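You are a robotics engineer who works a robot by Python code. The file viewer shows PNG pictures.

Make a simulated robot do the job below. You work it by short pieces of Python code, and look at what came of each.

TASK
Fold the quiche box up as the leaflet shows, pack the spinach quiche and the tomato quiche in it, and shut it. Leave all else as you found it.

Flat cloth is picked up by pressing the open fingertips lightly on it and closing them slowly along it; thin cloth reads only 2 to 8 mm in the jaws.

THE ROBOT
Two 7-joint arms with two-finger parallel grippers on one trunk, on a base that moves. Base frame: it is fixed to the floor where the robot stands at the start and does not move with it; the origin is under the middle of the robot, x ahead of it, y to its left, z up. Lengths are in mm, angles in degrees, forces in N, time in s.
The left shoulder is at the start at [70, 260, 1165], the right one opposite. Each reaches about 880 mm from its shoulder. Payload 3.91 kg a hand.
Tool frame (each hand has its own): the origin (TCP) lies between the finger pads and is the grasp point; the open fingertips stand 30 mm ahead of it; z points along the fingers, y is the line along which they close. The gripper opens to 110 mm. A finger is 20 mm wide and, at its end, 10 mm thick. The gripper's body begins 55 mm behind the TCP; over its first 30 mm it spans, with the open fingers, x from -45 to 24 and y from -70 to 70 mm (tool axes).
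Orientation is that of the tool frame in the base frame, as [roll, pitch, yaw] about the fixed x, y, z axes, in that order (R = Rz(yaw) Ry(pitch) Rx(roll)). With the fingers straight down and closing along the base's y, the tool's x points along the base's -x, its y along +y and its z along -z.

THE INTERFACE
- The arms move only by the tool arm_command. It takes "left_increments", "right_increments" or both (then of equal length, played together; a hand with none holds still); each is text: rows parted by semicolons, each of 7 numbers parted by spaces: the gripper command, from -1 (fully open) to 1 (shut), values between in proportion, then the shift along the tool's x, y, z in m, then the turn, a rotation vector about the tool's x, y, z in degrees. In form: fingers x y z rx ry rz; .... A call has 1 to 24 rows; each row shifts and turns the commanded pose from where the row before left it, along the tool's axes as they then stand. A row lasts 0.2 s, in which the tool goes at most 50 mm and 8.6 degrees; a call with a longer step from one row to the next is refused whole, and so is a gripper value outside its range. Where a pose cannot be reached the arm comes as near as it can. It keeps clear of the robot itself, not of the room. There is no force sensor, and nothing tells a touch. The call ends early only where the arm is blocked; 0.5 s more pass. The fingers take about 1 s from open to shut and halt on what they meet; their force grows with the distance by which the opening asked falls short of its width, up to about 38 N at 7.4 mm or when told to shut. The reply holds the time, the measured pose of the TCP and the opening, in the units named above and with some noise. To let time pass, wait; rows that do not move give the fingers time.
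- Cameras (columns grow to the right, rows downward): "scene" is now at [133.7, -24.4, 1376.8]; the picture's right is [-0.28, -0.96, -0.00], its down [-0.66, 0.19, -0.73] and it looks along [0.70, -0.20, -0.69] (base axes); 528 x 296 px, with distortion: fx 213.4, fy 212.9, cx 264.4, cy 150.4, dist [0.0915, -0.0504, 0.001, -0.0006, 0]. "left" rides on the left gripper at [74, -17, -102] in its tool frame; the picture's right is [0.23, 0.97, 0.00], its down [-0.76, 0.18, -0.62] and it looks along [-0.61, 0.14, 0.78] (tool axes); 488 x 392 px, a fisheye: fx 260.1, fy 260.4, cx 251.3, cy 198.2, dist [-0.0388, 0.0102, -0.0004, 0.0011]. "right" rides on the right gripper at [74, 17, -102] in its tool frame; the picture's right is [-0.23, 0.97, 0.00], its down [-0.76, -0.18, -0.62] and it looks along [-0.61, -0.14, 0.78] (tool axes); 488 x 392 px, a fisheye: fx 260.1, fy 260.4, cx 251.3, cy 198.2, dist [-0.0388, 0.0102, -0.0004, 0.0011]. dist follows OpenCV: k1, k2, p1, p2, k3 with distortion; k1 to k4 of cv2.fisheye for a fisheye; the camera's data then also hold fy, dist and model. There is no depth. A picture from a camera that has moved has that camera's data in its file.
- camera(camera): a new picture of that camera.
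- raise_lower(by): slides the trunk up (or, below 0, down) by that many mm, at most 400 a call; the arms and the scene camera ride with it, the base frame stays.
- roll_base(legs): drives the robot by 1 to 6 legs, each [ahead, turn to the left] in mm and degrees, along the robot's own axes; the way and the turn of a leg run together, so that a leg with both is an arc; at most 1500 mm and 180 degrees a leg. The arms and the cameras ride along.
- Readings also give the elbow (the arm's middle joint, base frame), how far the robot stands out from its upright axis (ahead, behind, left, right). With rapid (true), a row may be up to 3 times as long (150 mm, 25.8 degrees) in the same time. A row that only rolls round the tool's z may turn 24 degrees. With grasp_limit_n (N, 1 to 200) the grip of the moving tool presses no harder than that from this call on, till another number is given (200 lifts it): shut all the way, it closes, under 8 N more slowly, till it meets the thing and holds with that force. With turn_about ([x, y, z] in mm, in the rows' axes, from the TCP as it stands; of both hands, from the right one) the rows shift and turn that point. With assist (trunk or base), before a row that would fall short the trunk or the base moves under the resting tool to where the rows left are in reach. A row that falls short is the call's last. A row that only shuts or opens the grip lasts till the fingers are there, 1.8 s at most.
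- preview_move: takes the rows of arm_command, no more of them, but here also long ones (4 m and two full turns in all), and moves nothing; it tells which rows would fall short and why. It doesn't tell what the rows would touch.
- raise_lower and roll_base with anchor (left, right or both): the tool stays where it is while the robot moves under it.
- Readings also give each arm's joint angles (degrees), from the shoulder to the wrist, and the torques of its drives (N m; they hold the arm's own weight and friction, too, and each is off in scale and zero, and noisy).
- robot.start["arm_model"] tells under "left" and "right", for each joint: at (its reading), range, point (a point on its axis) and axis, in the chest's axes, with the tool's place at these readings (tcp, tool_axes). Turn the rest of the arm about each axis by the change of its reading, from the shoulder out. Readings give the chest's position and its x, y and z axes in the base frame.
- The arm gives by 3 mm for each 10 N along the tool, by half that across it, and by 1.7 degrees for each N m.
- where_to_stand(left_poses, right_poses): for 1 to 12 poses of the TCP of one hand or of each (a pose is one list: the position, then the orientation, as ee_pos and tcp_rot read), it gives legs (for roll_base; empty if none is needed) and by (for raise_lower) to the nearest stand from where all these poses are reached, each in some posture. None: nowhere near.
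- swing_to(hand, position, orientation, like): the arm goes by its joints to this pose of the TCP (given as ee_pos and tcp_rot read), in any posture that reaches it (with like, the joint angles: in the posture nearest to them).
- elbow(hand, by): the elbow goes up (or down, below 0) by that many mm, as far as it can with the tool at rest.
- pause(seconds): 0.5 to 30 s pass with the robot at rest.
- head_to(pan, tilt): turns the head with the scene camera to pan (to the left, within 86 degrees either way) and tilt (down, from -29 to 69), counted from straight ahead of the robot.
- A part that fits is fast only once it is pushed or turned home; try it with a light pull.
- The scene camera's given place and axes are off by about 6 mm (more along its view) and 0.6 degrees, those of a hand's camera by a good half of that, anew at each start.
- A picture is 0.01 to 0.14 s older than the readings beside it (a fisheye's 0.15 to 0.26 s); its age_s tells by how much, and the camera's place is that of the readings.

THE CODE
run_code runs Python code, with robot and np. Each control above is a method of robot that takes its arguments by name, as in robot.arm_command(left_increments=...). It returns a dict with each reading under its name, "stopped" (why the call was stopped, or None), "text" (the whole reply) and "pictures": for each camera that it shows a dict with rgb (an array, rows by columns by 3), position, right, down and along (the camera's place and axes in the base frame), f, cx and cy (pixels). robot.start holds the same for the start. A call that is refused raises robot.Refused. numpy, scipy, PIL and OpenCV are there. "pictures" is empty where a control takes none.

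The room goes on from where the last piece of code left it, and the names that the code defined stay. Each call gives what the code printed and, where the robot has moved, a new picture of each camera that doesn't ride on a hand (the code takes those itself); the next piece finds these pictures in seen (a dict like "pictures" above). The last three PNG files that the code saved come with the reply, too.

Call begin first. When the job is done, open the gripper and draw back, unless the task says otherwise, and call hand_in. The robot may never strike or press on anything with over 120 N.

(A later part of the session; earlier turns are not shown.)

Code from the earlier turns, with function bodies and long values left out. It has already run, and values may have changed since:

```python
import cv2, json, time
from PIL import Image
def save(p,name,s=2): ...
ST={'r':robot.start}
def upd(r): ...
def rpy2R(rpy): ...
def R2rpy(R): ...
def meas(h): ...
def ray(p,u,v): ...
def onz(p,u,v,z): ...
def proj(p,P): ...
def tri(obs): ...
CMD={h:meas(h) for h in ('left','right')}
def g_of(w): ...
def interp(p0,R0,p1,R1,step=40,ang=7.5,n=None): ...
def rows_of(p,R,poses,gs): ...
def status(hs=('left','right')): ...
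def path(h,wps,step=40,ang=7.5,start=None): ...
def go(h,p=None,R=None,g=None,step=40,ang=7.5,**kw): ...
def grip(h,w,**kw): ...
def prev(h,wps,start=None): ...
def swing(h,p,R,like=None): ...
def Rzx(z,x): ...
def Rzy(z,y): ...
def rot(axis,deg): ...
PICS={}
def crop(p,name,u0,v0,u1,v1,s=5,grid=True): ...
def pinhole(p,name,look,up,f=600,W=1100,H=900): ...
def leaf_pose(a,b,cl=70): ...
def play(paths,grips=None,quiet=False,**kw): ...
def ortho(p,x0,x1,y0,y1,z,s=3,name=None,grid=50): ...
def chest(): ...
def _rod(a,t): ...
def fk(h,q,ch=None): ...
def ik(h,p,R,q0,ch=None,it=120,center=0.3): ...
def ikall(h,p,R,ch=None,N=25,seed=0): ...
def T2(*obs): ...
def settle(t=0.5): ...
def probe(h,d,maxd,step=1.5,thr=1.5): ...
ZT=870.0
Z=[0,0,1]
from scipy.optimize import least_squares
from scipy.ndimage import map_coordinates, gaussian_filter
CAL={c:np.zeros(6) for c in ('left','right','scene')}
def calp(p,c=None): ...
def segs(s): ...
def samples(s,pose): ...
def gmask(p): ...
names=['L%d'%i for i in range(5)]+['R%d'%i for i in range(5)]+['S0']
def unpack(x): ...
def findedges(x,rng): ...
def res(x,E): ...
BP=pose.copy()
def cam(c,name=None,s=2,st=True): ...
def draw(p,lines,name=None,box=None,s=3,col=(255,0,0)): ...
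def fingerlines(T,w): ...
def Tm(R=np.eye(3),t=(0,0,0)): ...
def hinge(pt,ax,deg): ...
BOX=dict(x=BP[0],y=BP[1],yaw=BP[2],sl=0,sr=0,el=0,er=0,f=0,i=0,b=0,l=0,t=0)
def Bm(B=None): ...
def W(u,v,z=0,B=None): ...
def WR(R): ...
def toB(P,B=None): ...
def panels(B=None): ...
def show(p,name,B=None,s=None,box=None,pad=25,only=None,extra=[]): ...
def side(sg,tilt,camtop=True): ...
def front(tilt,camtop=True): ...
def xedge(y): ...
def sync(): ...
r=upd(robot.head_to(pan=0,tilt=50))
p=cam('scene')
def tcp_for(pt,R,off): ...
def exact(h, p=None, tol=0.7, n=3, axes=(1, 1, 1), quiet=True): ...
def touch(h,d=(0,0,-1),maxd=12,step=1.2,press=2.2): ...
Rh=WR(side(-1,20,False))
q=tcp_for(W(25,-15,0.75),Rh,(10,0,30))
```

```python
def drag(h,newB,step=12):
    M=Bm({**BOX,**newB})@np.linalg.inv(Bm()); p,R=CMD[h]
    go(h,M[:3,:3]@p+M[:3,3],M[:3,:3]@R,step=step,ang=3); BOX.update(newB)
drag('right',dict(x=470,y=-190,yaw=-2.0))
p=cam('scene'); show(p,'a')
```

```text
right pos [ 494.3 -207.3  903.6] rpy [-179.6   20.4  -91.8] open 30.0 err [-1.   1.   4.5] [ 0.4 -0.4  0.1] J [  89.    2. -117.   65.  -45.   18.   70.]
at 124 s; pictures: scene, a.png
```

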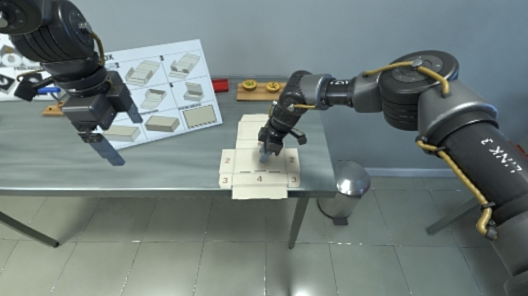

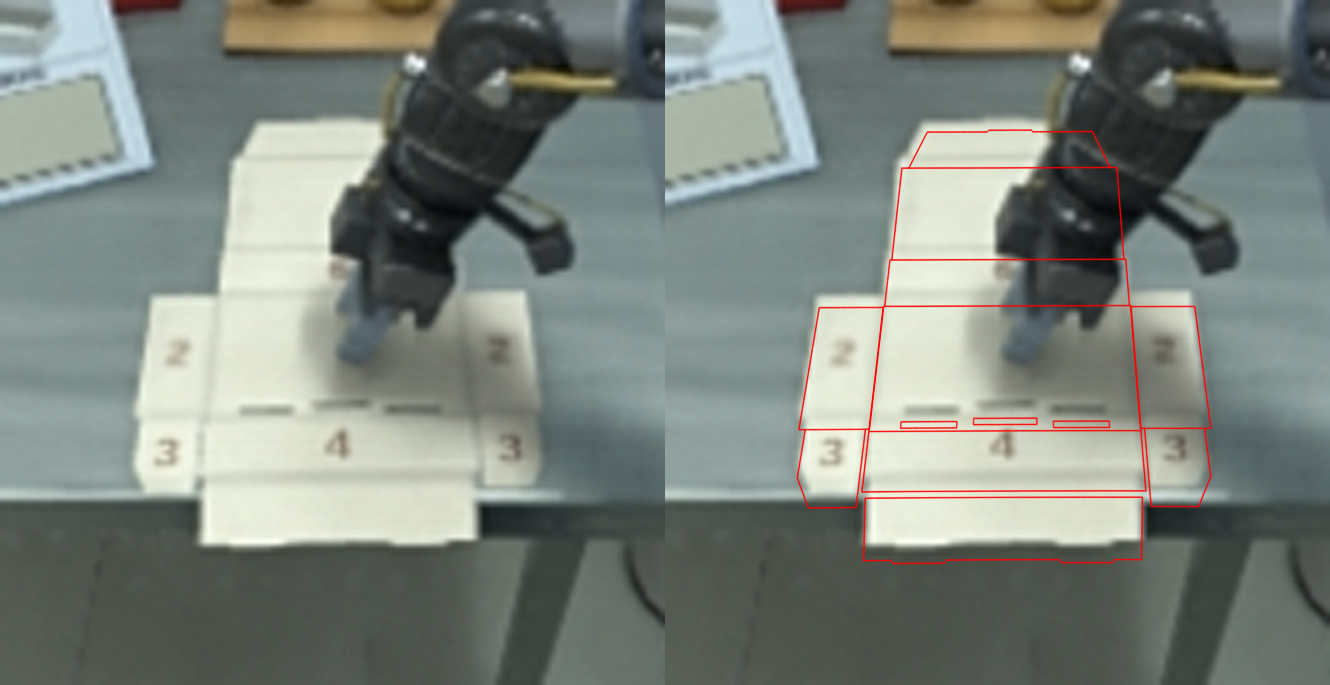

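```python
FREE={'sl':[0,1],'sr':[0,1],'el':[0,1,2],'er':[0,1,2],'i':[0,1,5,9,10],'b':[0,2],'l':[0,2],'t':[0,1,5,6],'f':[0,2]}
def edge_samples(B,parts,NSs=None):
    pn=panels(B); P=[];T=[];C=[]
    p0=panels({**B,**{k:0 for k in 'sl sr el er f i b l t'.split()}})
    for k in parts:
        for j in FREE[k]:
            a,b=pn[k][j],pn[k][j+1]; L=np.linalg.norm(p0[k][j]-p0[k][j+1]); n=max(2,int(L/6+0.3))
            for f in np.linspace(0.12,0.88,n): P.append(a+(b-a)*f);T.append((b-a)/L);C.append(pn[k].mean(0))
    return np.array(P),np.array(T),np.array(C)
def handmask(p):
    H,Wd=p['rgb'].shape[:2]; m=np.ones((H,Wd),np.uint8)
    if p['cam']=='left': cv2.fillPoly(m,[np.array([(60,260),(98,215),(410,260),(440,392),(40,392)],np.int32)],0)
    if p['cam']=='right': cv2.fillPoly(m,[np.array([(60,300),(80,260),(435,215),(470,280),(488,392),(40,392)],np.int32)],0)
    for h,(t,R) in p.get('tools',{}).items():
        w=p['opens'][h]; bx=[((-12,12),(w/2-2,w/2+17),(-55,32)),((-12,12),(-w/2-17,-w/2+2),(-55,32))]
        if h!=p['cam']: bx+=[((-47,30),(-74,74),(-120,-53)),((-50,50),(-50,50),(-260,-100)),((30,100),(-40,40),(-135,-75))]
        for xs,ys,zs in bx:
            pts=np.array([(a,b,c) for a in xs for b in np.linspace(*ys,3) for c in np.linspace(*zs,4)])@R.T+t
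            if ((pts-p['position'])@p['along']).min()<10: continue
            uv=proj(p,pts)
            if np.abs(uv).max()<3000: cv2.fillConvexPoly(m,cv2.convexHull(uv.astype(np.int32)),0)
    return m
def fit(pics,free,parts,rngs=(8,4,2),B=None,signed=True,thr=6,verbose=True):
    B=dict(B or BOX); x=np.array([B.get(k,0) for k in free],float); x0=x.copy()
    chs=[gaussian_filter(p['rgb'][...,0]*1.0-p['rgb'][...,2]*0.6,0.6) for p in pics]; ms=[handmask(p) for p in pics]
    for rng in rngs:
        P,T,C=edge_samples({**B,**dict(zip(free,x))},parts); E=[]
        for p,ch,m in zip(pics,chs,ms):
            uv=proj(p,P); tt=proj(p,P+T)-uv; nn=np.c_[-tt[:,1],tt[:,0]]; nn/=np.linalg.norm(nn,axis=1)[:,None]+1e-9; nn*=np.sign(((uv-proj(p,P+(C-P)*0.05))*nn).sum(1))[:,None]
            ts=np.arange(-rng,rng+.01,0.25); L=[]
            for i in range(len(P)):
                pts=uv[i]+ts[:,None]*nn[i]
                if pts.min()<3 or pts[:,0].max()>ch.shape[1]-4 or pts[:,1].max()>ch.shape[0]-4: continue
                if not m[pts[:,1].astype(int),pts[:,0].astype(int)].all(): continue
                v=map_coordinates(ch,[pts[:,1],pts[:,0]],order=3,prefilter=False); g=-np.gradient(v,ts)
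                if not signed: g=np.abs(g)
                k=g.argmax()
                if g[k]>thr and 0<k<len(ts)-1: L.append((i,*pts[k],*nn[i]))
            E.append(np.array(L).reshape(-1,5))
        def rs(x):
            P,_,_=edge_samples({**B,**dict(zip(free,x))},parts)
            return np.concatenate([((proj(p,P[e[:,0].astype(int)])-e[:,1:3])*e[:,3:5]).sum(1) for p,e in zip(pics,E) if len(e)]+[(x-x0)/50])
        sol=least_squares(rs,x,loss='cauchy',f_scale=max(0.5,rng/5)); x=sol.x
    out={k:round(float(v),2) for k,v in zip(free,x)}
    if verbose: print('fit',out,[len(e) for e in E],'med',np.median(np.abs(sol.fun)).round(2))
    return out
ALL=['sl','sr','el','er','i','b','l','t']
BOX.update(x=482); BOX.update(fit([p],['x','y','yaw'],ALL))
def hold(h,u,v,tilt=20,w=30,press=3.0,up=40,yaw=0):
    sg=1 if h=='left' else -1
    R=WR(rot(Z,yaw)@side(sg,tilt,False)); q=tcp_for(W(u,v,0.75),R,(10,0,30))
    go(h,q+[0,0,up],R,g=g_of(w),quiet=True)
    if not ST['ok']: return
    go(h,q+[0,0,4],step=15,quiet=True); exact(h,q+[0,0,3]); touch(h,press=press); status((h,))
def up(h,d=30,**kw): return go(h,CMD[h][0]+[0,0,d],step=20,**kw)
up('right',15); hold('right',50,-8,up=12,press=2.3)
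drag('right',dict(x=385,y=-190,yaw=-2.85),step=8)
p=cam('scene'); BOX['x']+=6; BOX.update(fit([p],['x','y','yaw'],ALL)); show(p,'a')
```

```text
fit {'x': 481.57, 'y': -188.89, 'yaw': -1.26} [133] med 0.06
right pos [ 492.8 -207.   915.3] rpy [-180.    20.   -91.9] open 30.7 err [-2.5  1.3  1.2] [-0.  -0.   0.1] J [  90.    3. -116.   66.  -46.   18.   70.]
touch [(0, -906.4), (1.2, -905.6), (2.4, -905.1), (3.6, -903.8), (4.8, -903.8), (6.0, -903.7)]
right pos [ 532.9 -199.5  903.7] rpy [-179.9   20.   -91.4] open 30.7 err [-0.5 -0.1  3.7] [-0.  -0.1 -0.2] J [  88.   -5. -120.   47.  -46.   28.   64.]
right pos [ 436.2 -201.2  903.6] rpy [-179.9   20.3  -93. ] open 30.2 err [-0.3  0.7  3.6] [ 0.3 -0.1 -0.2] J [  88.    7. -114.   81.  -46.    6.   77.]
fit {'x': 399.04, 'y': -189.59, 'yaw': -2.29} [140] med 0.05
at 135 s; pictures: scene, a.png
```

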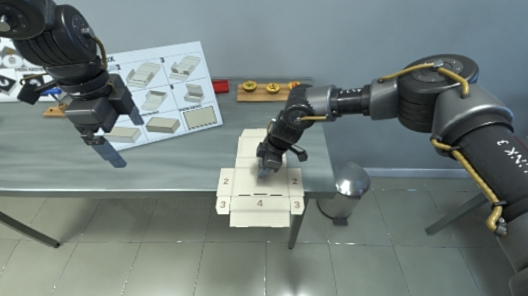

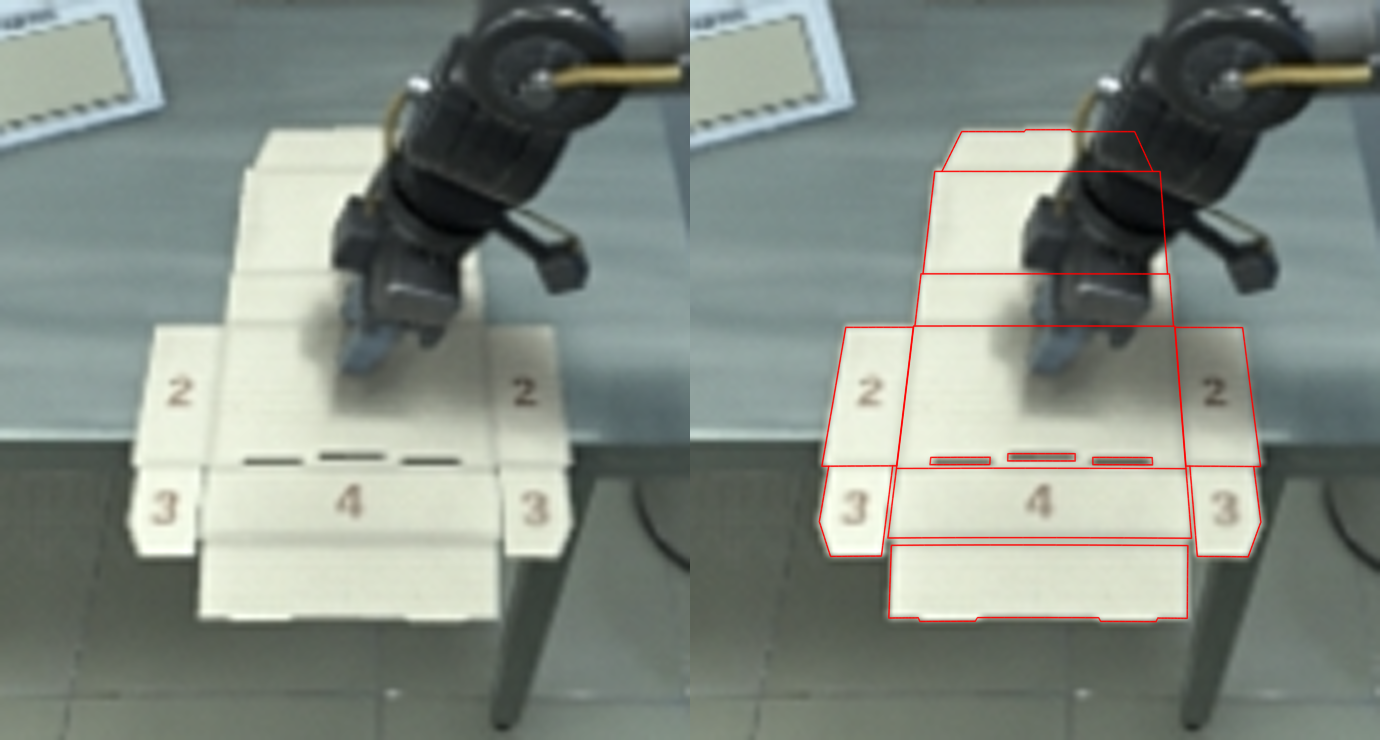

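```python
drag('right',dict(x=383,y=-190,yaw=-2.85),step=6)
grip('left',None)
Rl=WR(side(1,45))
q=tcp_for(W(-37,175,50),Rl,(10,0,30))
swing('left',q+[0,30,70],Rl,like=[60,50,-85,105,-40,5,-130])
go('left',q,step=25)
ps_=cam('scene'); pl_=cam('left')
BOX['x']+=2; BOX.update(fit([ps_,pl_],['x','y','yaw'],ALL))
edge=[np.array([(xedge(y),y,ZT) for y in (100,-100,-400)])]
show(pl_,'a',extra=edge,box=(60,0,420,280),s=2); show(ps_,'b',extra=edge); print(toB([xedge(-80),-80,ZT]),toB(meas('right')[0]))
```

```text
right pos [ 419.3 -201.2  903.7] rpy [-179.6   19.9  -93.5] open 30.1 err [-1.   1.5  3.7] [-0.1 -0.4 -0.2] J [  88.    8. -113.   86.  -47.    3.   80.]
left pos [ 355.    81.1 1151.6] rpy [179.8  -0.2  92.1] open 0.0 err [-0.3 -2.2  0.7] [-0.1 -0.2 -0. ] J [ 133.   39. -124.  120.  -70.   26.   80.]
left pos [ 356.    44.4 1004.6] rpy [179.7 -45.  -92.7] open 0.0 err [-0.2 -0.5 -0.3] [ 0.   0.2 -0.1] J [  74.   62.  -81.  112.  -53.   21. -128.]
left pos [356.7  15.6 933.8] rpy [-179.8  -45.   -93. ] open 0.0 err [ 0.5  0.7 -1.1] [-0.  -0.1 -0. ] J [  66.   57.  -84.  108.  -47.   14. -132.]
fit {'x': 384.84, 'y': -192.92, 'yaw': -2.72} [140, 102] med 0.5
[-14.9 112.3  -0.8] [34.1 -6.2 32.6]
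at 144 s; pictures: scene, a.png, b.png
```

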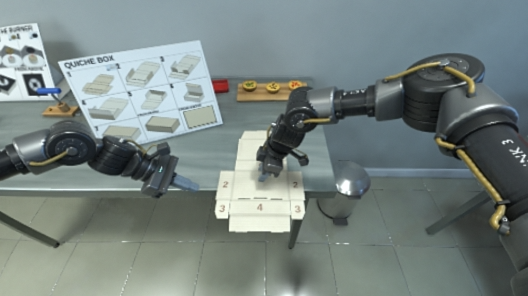

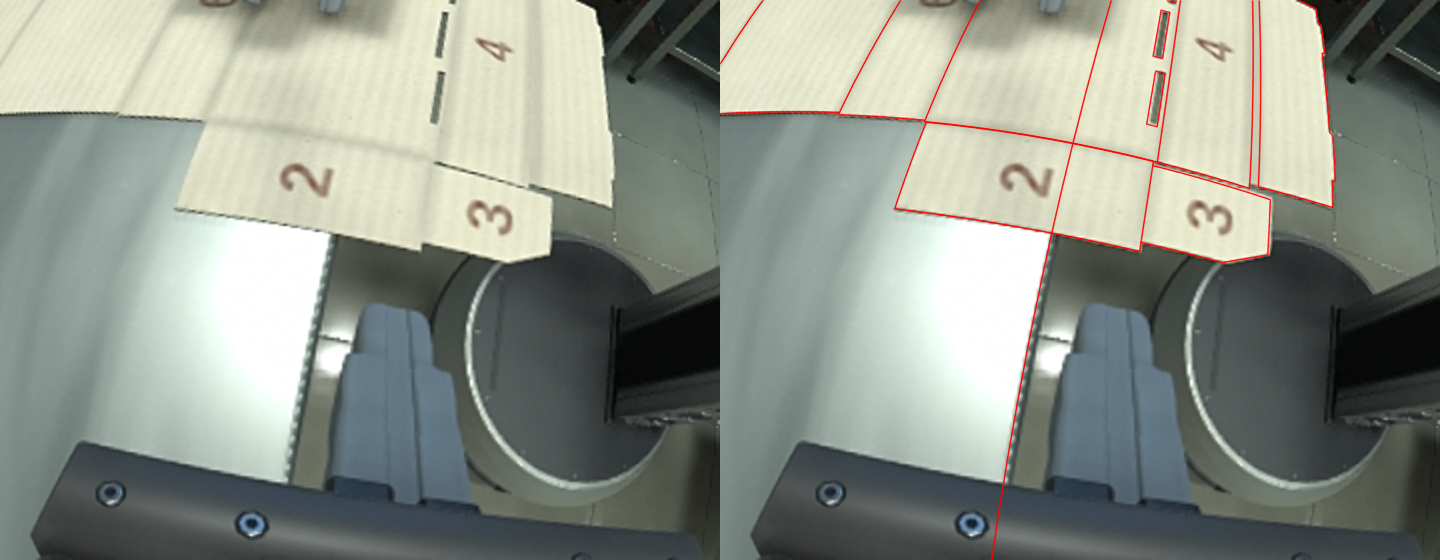

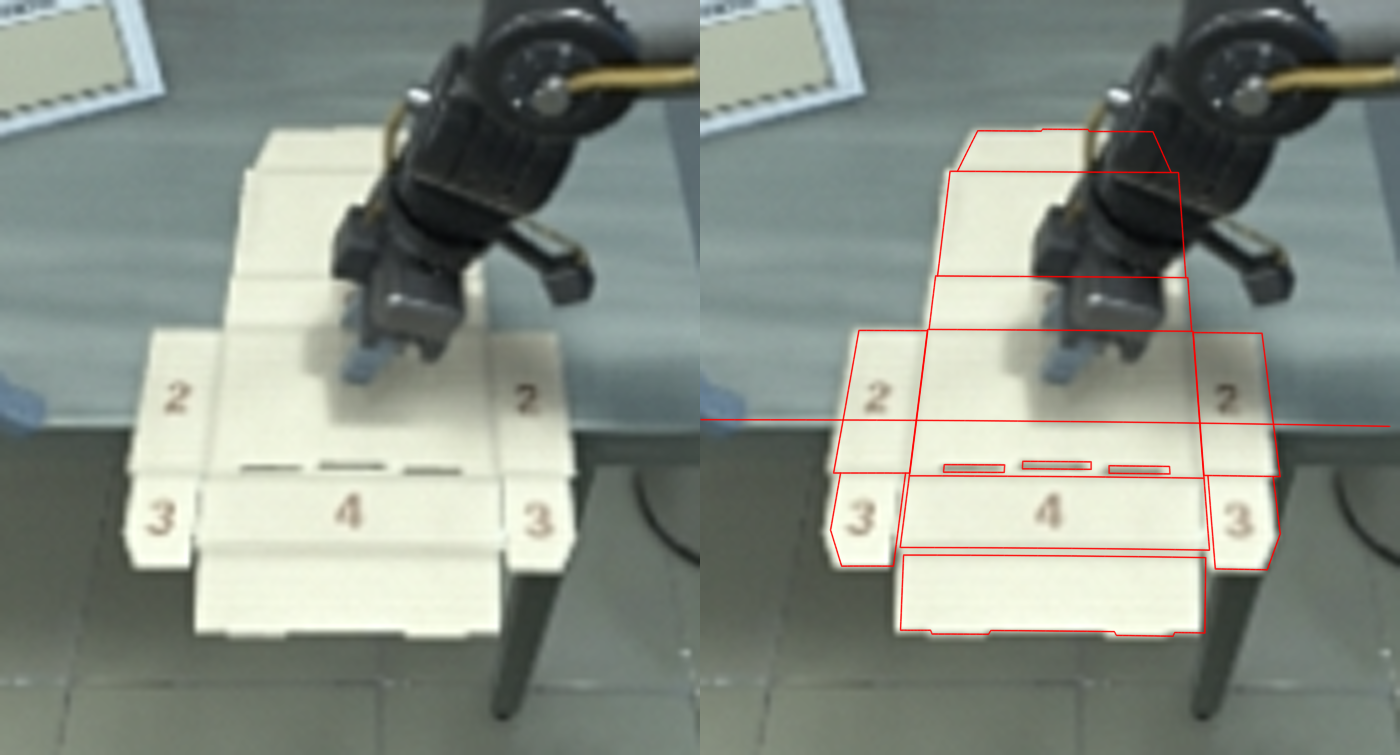

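```python
def cam(c,name=None,s=2,st=True):
    if st: settle()
    p=robot.camera(camera=c)['pictures'][c]; p['cam']=c
    p['tools']={h:meas(h) for h in ('left','right')}; p['opens']={h:ST['r'][h+'_opening'] for h in ('left','right')}
    raw=p; p=calp(p); p['raw']=raw
    if name: PICS[name]=p; save(p,name+'.png',s)
    return p
G2=[cam('left')['raw'],cam('scene')['raw'],cam('right')['raw']]
go('left',tcp_for(W(-20,120,70),WR(side(1,60)),(10,0,30)),WR(side(1,60)),step=25); G2.append(cam('left')['raw'])
go('left',tcp_for(W(-40,150,25),WR(side(1,70)),(10,0,30))+[0,0,25],WR(side(1,70)),step=25); G2.append(cam('left')['raw'])
go('left',tcp_for(W(-37,175,50),Rl,(10,0,30)),Rl,step=25)
G1=[]
for n in names:
    p=dict(PICS[n])
    if p['cam']!='scene': p['tools']={p['cam']:p['tool']}; p['opens']={p['cam']:110}
    G1.append(p)
def edges_for(p,P,T,C,rng,thr=8):
    ch=gaussian_filter(p['rgb'][...,0]*1.0-p['rgb'][...,2]*0.6,0.6); m=handmask(p)
    uv=proj(p,P); tt=proj(p,P+T)-uv; nn=np.c_[-tt[:,1],tt[:,0]]; nn/=np.linalg.norm(nn,axis=1)[:,None]+1e-9; nn*=np.sign(((uv-proj(p,P+(C-P)*0.05))*nn).sum(1))[:,None]
    ts=np.arange(-rng,rng+.01,0.25); L=[]
    for i in range(len(P)):
        pts=uv[i]+ts[:,None]*nn[i]
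        if pts.min()<3 or pts[:,0].max()>ch.shape[1]-4 or pts[:,1].max()>ch.shape[0]-4: continue
        if not m[pts[:,1].astype(int),pts[:,0].astype(int)].all(): continue
        v=map_coordinates(ch,[pts[:,1],pts[:,0]],order=3,prefilter=False); g=-np.gradient(v,ts); k=g.argmax()
        if g[k]>thr and 0<k<len(ts)-1: L.append((i,*pts[k],*nn[i]))
    return np.array(L).reshape(-1,5)
# fingertip corners seen in hand cameras (pad tip corners, opening 110)
FT={'left':(PICS['L1'],[((10,-55,30),(60+426/4-.5,110+110/4-.5)),((-10,-55,30),(60+420/4-.5,110+222/4-.5)),((10,55,30),(60+1122/4-.5,110+256/4-.5)),((-10,55,30),(60+1081/4-.5,110+348/4-.5))]),
    'right':(PICS['R1'],[((10,-55,30),(60+391/4-.5,110+(913-680)/4-.5)),((-10,-55,30),(60+439/4-.5,110+(1016-680)/4-.5)),((10,55,30),(60+1143/4-.5,110+(756-680)/4-.5)),((-10,55,30),(60+1148/4-.5,110+(876-680)/4-.5))])}
x=np.r_[CAL['left'],CAL['right'],CAL['scene'],BP,BOX['x'],BOX['y'],BOX['yaw']]
def up2(x): return {'left':x[0:6],'right':x[6:12],'scene':x[12:18]},[{**BOX,'dz':0.4,**dict(zip(('x','y','yaw'),x[18+3*k:21+3*k]))} for k in range(2)]
def res2(x,E):
    cal,Bs=up2(x); r=[]
    for G,B,Eg in zip((G1,G2),Bs,E):
        P,_,_=edge_samples(B,ALL)
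        for p,e in zip(G,Eg):
            if len(e): r.append(((proj(calp(p,cal[p['cam']]),P[e[:,0].astype(int)])-e[:,1:3])*e[:,3:5]).sum(1))
    for h,(p,L) in FT.items():
        t,R=p['tool']; r.append(1.5*(proj(calp(p,cal[h]),np.array([a for a,b in L])@R.T+t)-np.array([b for a,b in L])).ravel())
    r.append(x[:18]/np.tile([4,4,4,.5,.5,.5],3)); return np.concatenate(r)
for rng in (5,3,2):
    cal,Bs=up2(x); E=[[edges_for(calp(p,cal[p['cam']]),*edge_samples(B,ALL),rng) for p in G] for G,B in zip((G1,G2),Bs)]
    sol=least_squares(res2,x,args=(E,),loss='soft_l1',f_scale=0.5); x=sol.x; print([[len(e) for e in g] for g in E],np.median(np.abs(sol.fun)).round(2))
print(np.round(x,2).tolist()); print(sol.fun[-34:-18]/1.5)
cal,Bs=up2(x)
for p in G2: print(p['cam'],fit([calp(p,cal[p['cam']])],['x','y','yaw'],ALL,B=Bs[1],rngs=(3,2)))
```

```text
left pos [371.9 -40.1 948.2] rpy [179.7 -60.  -92.4] open 0.0 err [-0.1  1.1  1.1] [0.  0.1 0.1] J [  60.   53.  -80.  104.  -37.   22. -132.]
left pos [352.8  -7.2 922. ] rpy [-179.8  -69.9  -92.9] open 0.0 err [-0.7  2.4  0.4] [ 0.1 -0.1  0. ] J [  51.   56.  -79.   99.  -29.   34. -140.]
left pos [358.1  12.5 935.9] rpy [179.9 -45.2 -93. ] open 0.0 err [0.5 0.6 1. ] [-0.2  0.1 -0.2] J [  65.   57.  -82.  108.  -48.   14. -132.]
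[[105, 78, 93, 68, 120, 82, 75, 71, 68, 98, 187], [102, 139, 39, 132, 164]] 0.27
[[108, 78, 95, 70, 123, 83, 76, 70, 71, 101, 187], [102, 139, 40, 136, 164]] 0.26
[[108, 78, 96, 70, 123, 83, 76, 72, 68, 103, 187], [102, 139, 43, 131, 164]] 0.25
[-1.02, -3.71, -7.64, 0.12, -0.02, -0.26, 0.96, -3.04, 4.62, -0.09, -0.11, 0.0, -5.73, -4.42, 7.04, 0.01, 0.2, -0.23, 544.33, -190.84, -0.8, 384.52, -191.86, -2.65]
[ 0.2 -1.1 -0.1 -0.8 -0.3 -1.4 -1.7 -0.5  0.2 -1.   0.8 -1.1 -1.4 -0.1 -1.2  0.5]
fit {'x': 384.71, 'y': -191.99, 'yaw': -2.68} [102] med 0.25
left {'x': 384.71, 'y': -191.99, 'yaw': -2.68}
fit {'x': 384.52, 'y': -191.35, 'yaw': -2.6} [139] med 0.04
scene {'x': 384.52, 'y': -191.35, 'yaw': -2.6}
fit {'x': 384.79, 'y': -188.71, 'yaw': -2.7} [65] med 0.17
right {'x': 384.79, 'y': -188.71, 'yaw': -2.7}
fit {'x': 383.26, 'y': -190.95, 'yaw': -2.61} [143] med 0.3
left {'x': 383.26, 'y': -190.95, 'yaw': -2.61}
fit {'x': 384.71, 'y': -192.86, 'yaw': -2.68} [164] med 0.24
left {'x': 384.71, 'y': -192.86, 'yaw': -2.68}
at 150 s; pictures: scene
```

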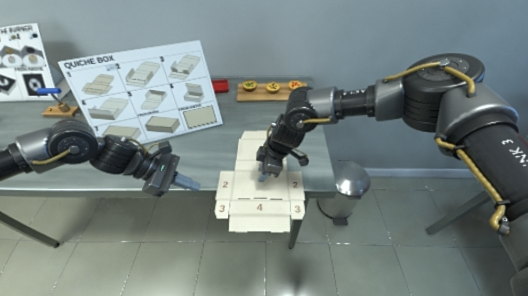

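```python
CAL.update({k:v.copy() for k,v in cal.items()}); BOX.update({k:Bs[1][k] for k in ('x','y','yaw')})
def sidept(sg,u,r,a): return W(u,sg*(89.5+r*np.cos(np.radians(a))+0.75*np.sin(np.radians(a))),r*np.sin(np.radians(a))-0.75*np.cos(np.radians(a)))
def sidearc(h,u,r,a0,a1,R,da=6):
    sg=1 if h=='left' else -1; n=int(max(1,np.ceil(abs(a1-a0)/da)))
    return play({h:[(tcp_for(sidept(sg,u,r,a),R,(10,0,30)),R) for a in np.linspace(a0,a1,n+1)[1:]]})
Rl=WR(side(1,45))
go('left',tcp_for(W(-38,150,-13),Rl,(10,0,30)),Rl,step=15)
go('left',tcp_for(sidept(1,-38,37,-20),Rl,(10,0,30)),step=8)
sidearc('left',-38,37,-20,70,Rl)
status(('right',))
ps_=cam('scene'); pl_=cam('left'); BOX['sl']=70
print(fit([ps_,pl_],['x','y','yaw'],['sr','er','i','b','l','t']))
show(pl_,'a',box=(60,0,420,280),s=2); show(ps_,'b')
```

```text
left pos [354.  -11.7 871.6] rpy [179.8 -45.2 -92.7] open 0.0 err [-0.8  0.3 -0.3] [-0.2  0.2 -0.2] J [  59.   52.  -84.  102.  -43.   10. -137.]
left pos [354.6 -38.  871.5] rpy [179.9 -45.2 -92.6] open 0.0 err [ 1. -0. -0.] [-0.2  0.1 -0. ] J [  58.   49.  -84.  103.  -43.    8. -135.]
left pos [352.7 -59.5 919.5] rpy [179.9 -45.1 -92.6] open 0.0 err [ 0.1 -0.4  0.1] [-0.1  0.1 -0. ] J [  63.   48.  -82.  109.  -47.    5. -127.]
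right pos [ 418.3 -200.6  903.4] rpy [-179.8   19.8  -93.4] open 30.2 err [-2.   2.1  3.4] [-0.2 -0.2 -0.1] J [  88.    8. -113.   86.  -48.    3.   80.]
fit {'x': 385.0, 'y': -190.75, 'yaw': -2.56} [100, 73] med 0.25
{'x': 385.0, 'y': -190.75, 'yaw': -2.56}
at 157 s; pictures: scene, a.png, b.png
```

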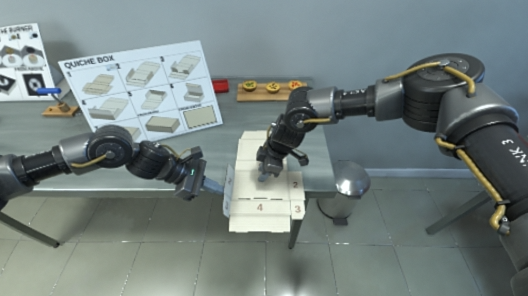

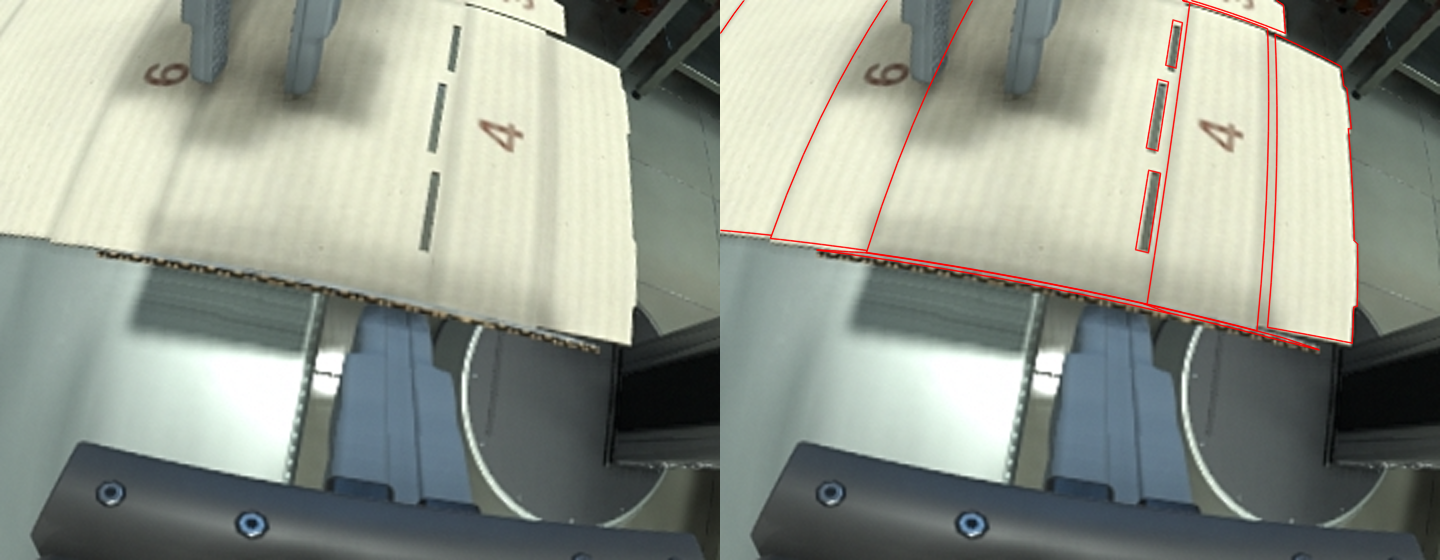

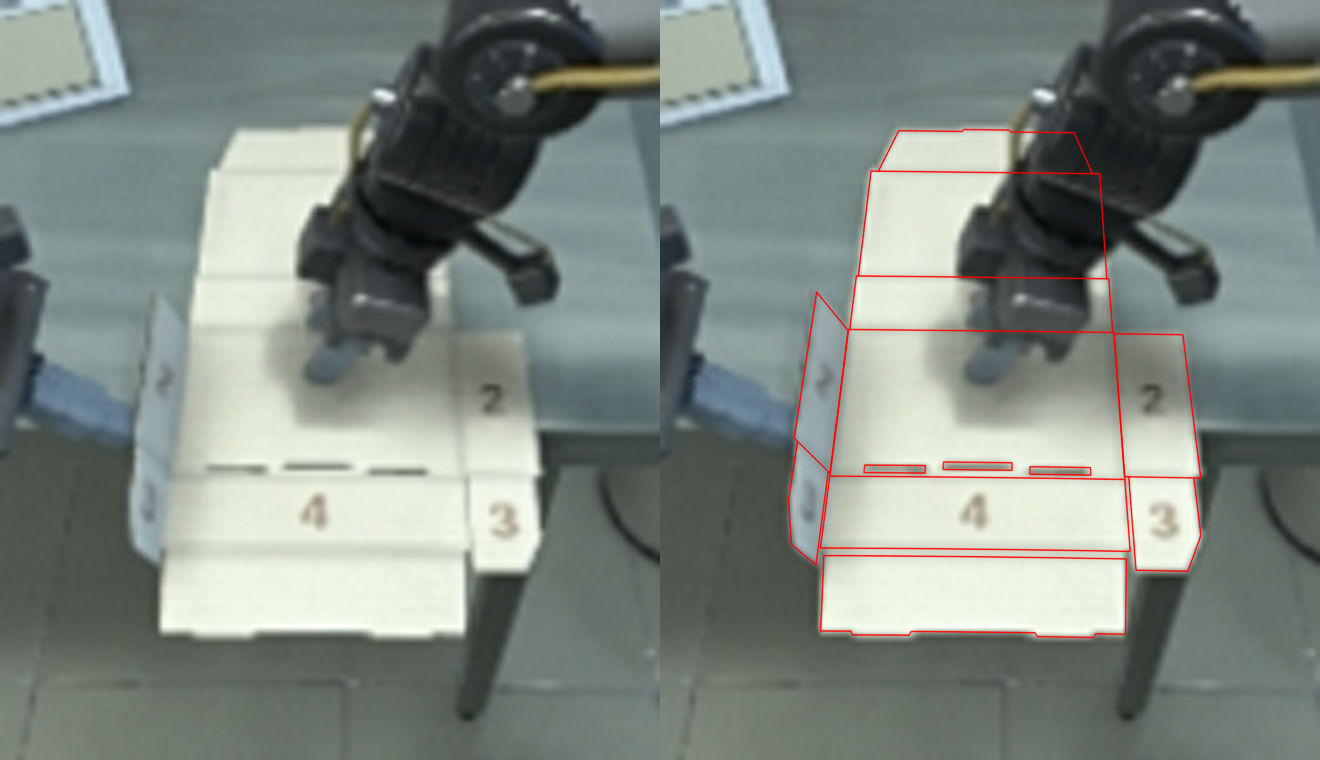

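```python
def fan(p,name,key,angs,part,edge=None,box=None,s=3,B=None):
    cols=[(255,0,0),(0,200,0),(0,0,255),(255,0,255),(0,200,200),(255,150,0),(255,255,0)]; L=[]
    for a,c in zip(angs,cols):
        pl=panels({**(B or BOX),key:a})[part]; L.append((pl if edge is None else pl[edge:edge+2],c))
    a=draw(p,[],None,box,s); b=draw(p,L,None,box,s)
    for i,(an,c) in enumerate(zip(angs,cols)): cv2.putText(b,str(an),(5+45*i,18),0,0.6,c,2)
    Image.fromarray(np.hstack([a,b])).save(name+'.png')
sidearc('left',-38,37,70,105,Rl); settle(1)
sidearc('left',-38,37,105,45,Rl); settle(1)
ps_=cam('scene'); pl_=cam('left')
fan(pl_,'a','sl',[50,60,70,80,90,100],'sl',1,box=(90,40,400,220),s=3)
```

```text
left pos [350.7 -79.7 921.2] rpy [179.9 -45.3 -92.5] open 0.0 err [-0.9  1.6  0.4] [-0.3  0.1  0.1] J [  63.   45.  -82.  110.  -47.    3. -125.]
left pos [354.1 -46.2 909.5] rpy [179.9 -45.3 -92.6] open 0.0 err [ 0.8 -0.4 -1. ] [-0.3  0.1 -0. ] J [  62.   49.  -83.  108.  -45.    7. -130.]
at 164 s; pictures: scene, a.png
```

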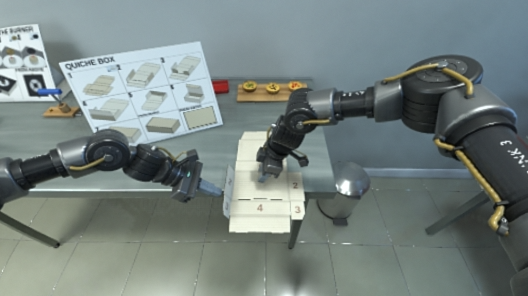

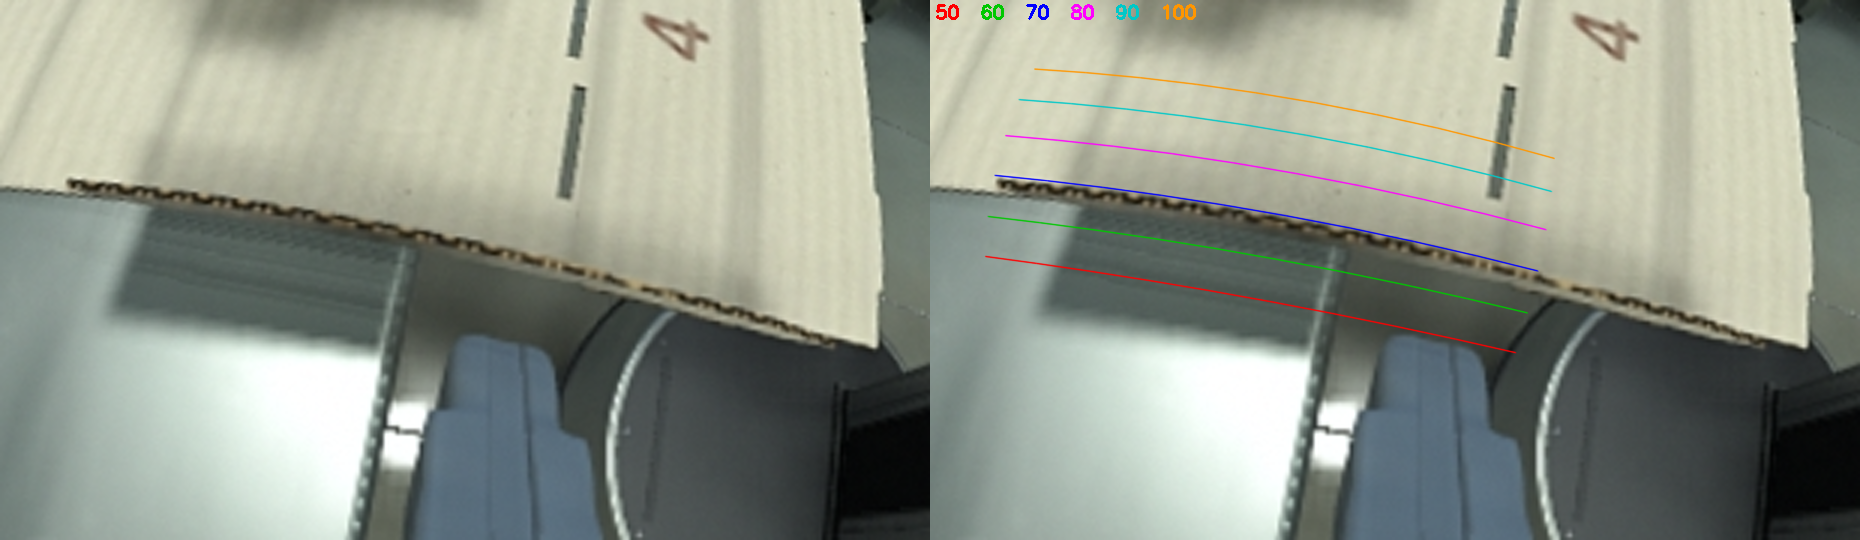

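```python
sidearc('left',-38,37,45,127,Rl); settle(1)
pa=cam('left'); fan(pa,'b','sl',[110,120,130,140],'sl',1,box=(90,40,400,220),s=3)
sidearc('left',-38,37,127,65,Rl); settle(1)
pl_=cam('left')
fan(pl_,'a','sl',[70,80,90,100],'sl',1,box=(90,40,400,220),s=3)
settle(10); pl_=cam('left')
fan(pl_,'c','sl',[70,80,90,100],'sl',1,box=(90,40,400,220),s=3)
```

```text
left pos [351.5 -93.6 914.9] rpy [179.9 -45.4 -92.5] open 0.0 err [0.5 0.5 0. ] [-0.4  0.1  0.1] J [  62.   43.  -83.  108.  -46.    2. -125.]
left pos [353.2 -54.3 918.9] rpy [179.9 -45.3 -92.5] open 0.0 err [0.4 1.8 0.8] [-0.3  0.1  0.1] J [  62.   48.  -82.  109.  -46.    6. -128.]
at 183 s; pictures: scene, b.png, a.png, c.png
```

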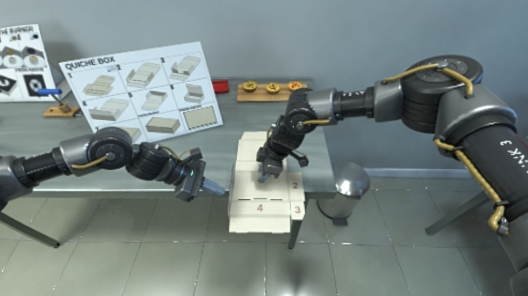

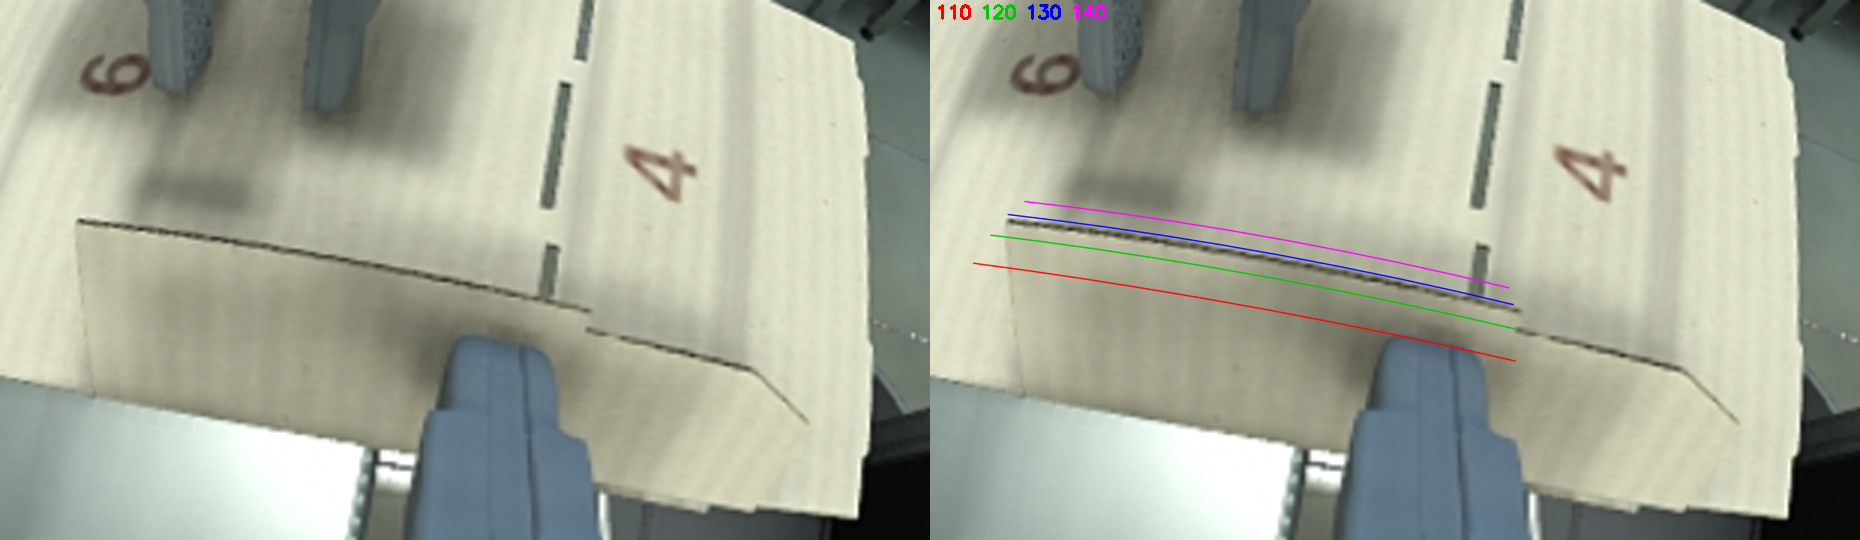

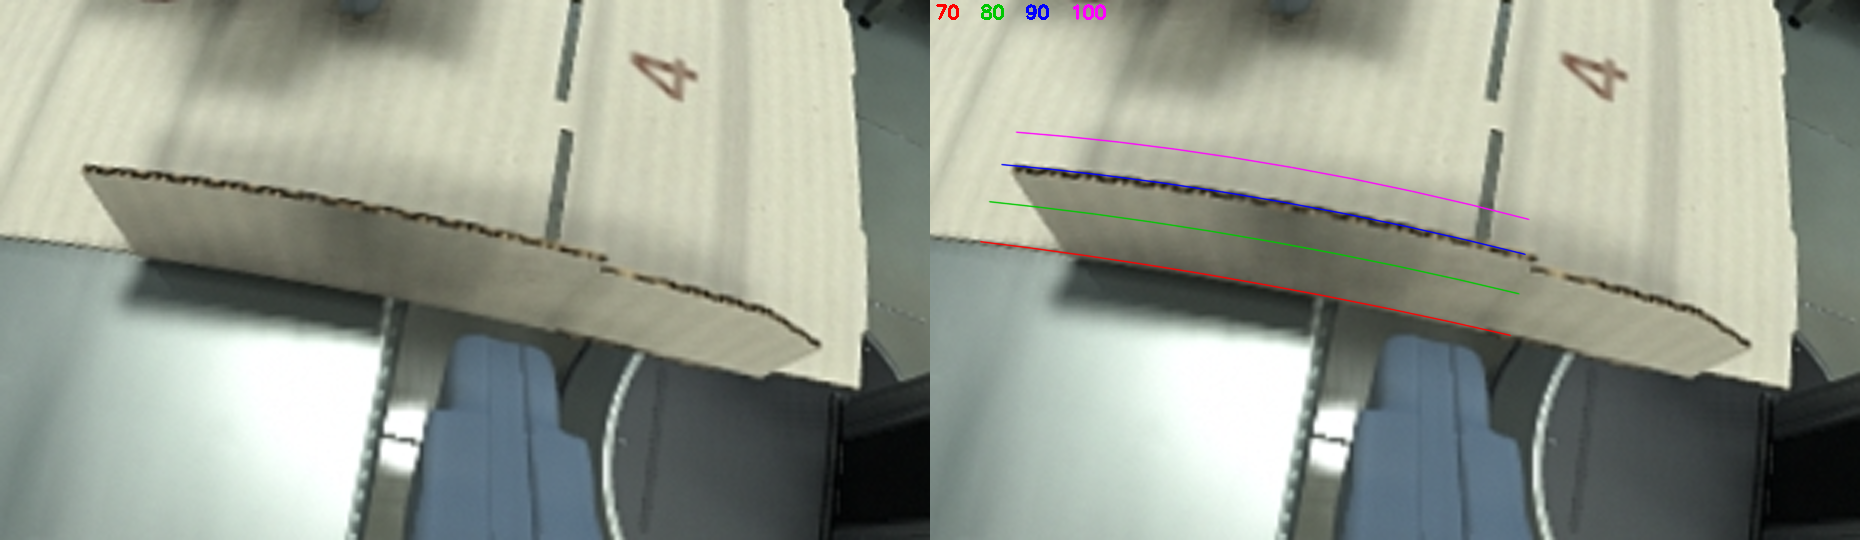

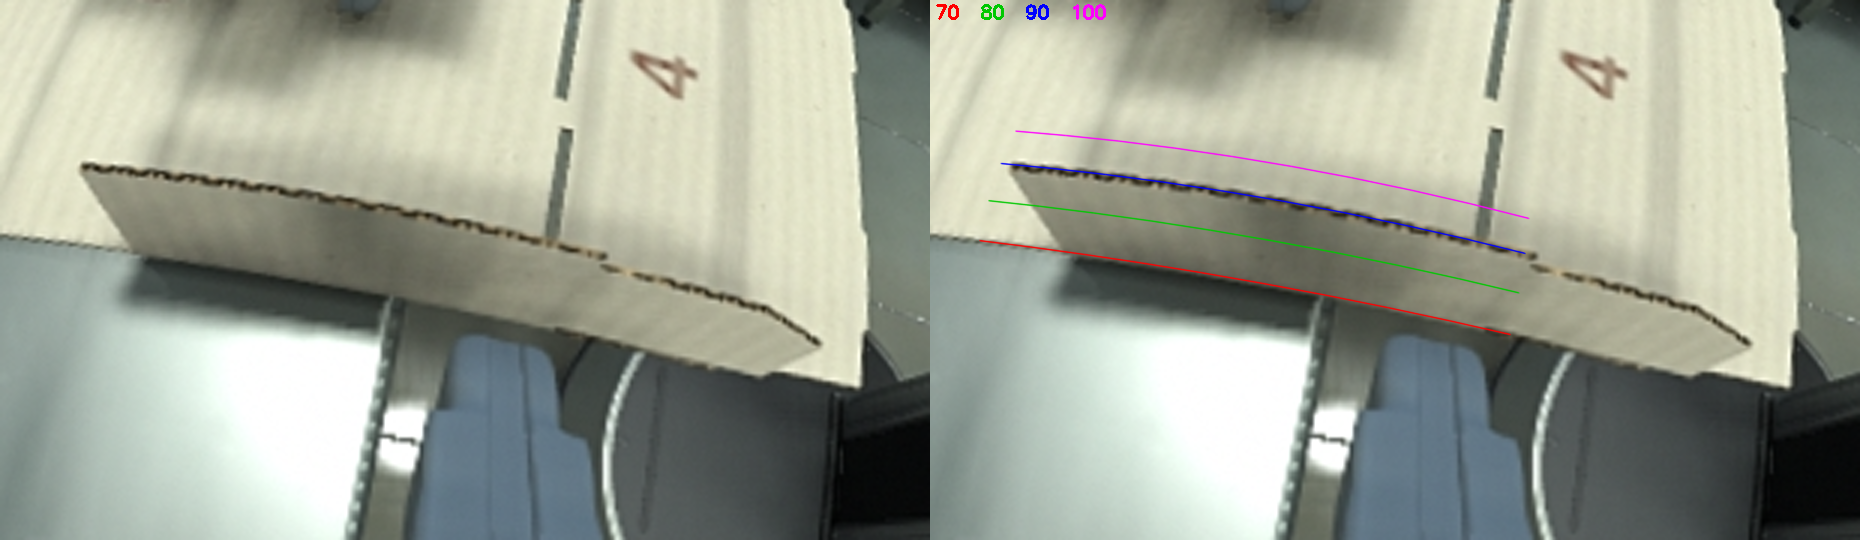

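```python
BOX['sl']=90
def hold(h,u,v,tilt=20,w=30,press=2.3,up=70,yaw=0,camtop=False):
    sg=1 if h=='left' else -1
    R=WR(rot(Z,yaw)@side(sg,tilt,camtop)); q=tcp_for(W(u,v,0.75),R,(-10 if camtop else 10,0,30))
    go(h,q+[0,0,up],R,g=g_of(w),quiet=True)
    if not ST['ok']: return
    go(h,q+[0,0,4],step=15,quiet=True); exact(h,q+[0,0,3]); touch(h,press=press); status((h,))
go('left',CMD['left'][0]+[0,25,15],step=15,quiet=True); up('left',70,quiet=True)
up('right',10,quiet=True); up('right',70,quiet=True)
Rr=WR(side(-1,45))
q=tcp_for(W(-38,-175,50),Rr,(10,0,30))
go('right',q+[0,-30,70])
swing('right',q+[0,-30,70],Rr,like=[74,62,-81,112,-53,21,-128])
hold('left',22,5,camtop=True,w=26,up=80)
go('right',q,step=25)
ps_=cam('scene'); pr_=cam('right')
BOX.update(fit([ps_,pr_],['x','y','yaw'],['sr','er','i','b','l','t']))
show(pr_,'a',extra=edge,box=(60,0,420,280),s=2); show(ps_,'b',extra=edge); print(toB([xedge(-300),-300,ZT]))
```

```text
right pos [ 335.1 -423.6 1006. ] rpy [-179.8   19.8  -93.5] open 30.7 err [-2.  -0.4  1.1] [-0.2 -0.2 -0.2] J [ 103.   46. -110.  121.  -57.    6.   77.]
right pos [ 337.9 -422.6 1004. ] rpy [-179.6  -45.1   87.1] open 30.7 err [ 0.8  0.6 -0.9] [0.1 0.3 0. ] J [  72.   59.  -78.  116.  -53.   16. -122.]
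touch [(0, -907.2), (1.2, -906.6), (2.4, -904.9), (3.6, -903.0), (4.8, -903.0), (6.0, -902.9)]
left pos [ 405.3 -185.7  902.9] rpy [-179.9  -19.9  -92.9] open 26.2 err [-0.2 -1.   1.4] [ 0.1 -0.1 -0.2] J [  78.   15.  -93.   89.  -64.   -6. -110.]
right pos [ 335.5 -391.2  933.9] rpy [-179.7  -45.1   87. ] open 30.7 err [-1.6  2.  -1. ] [ 0.1  0.2 -0.1] J [  64.   54.  -81.  111.  -47.    9. -127.]
fit {'x': 383.07, 'y': -188.85, 'yaw': -2.52} [83, 83] med 0.48
[ -13.9 -111.9   -0.8]
at 205 s; pictures: scene, a.png, b.png
```

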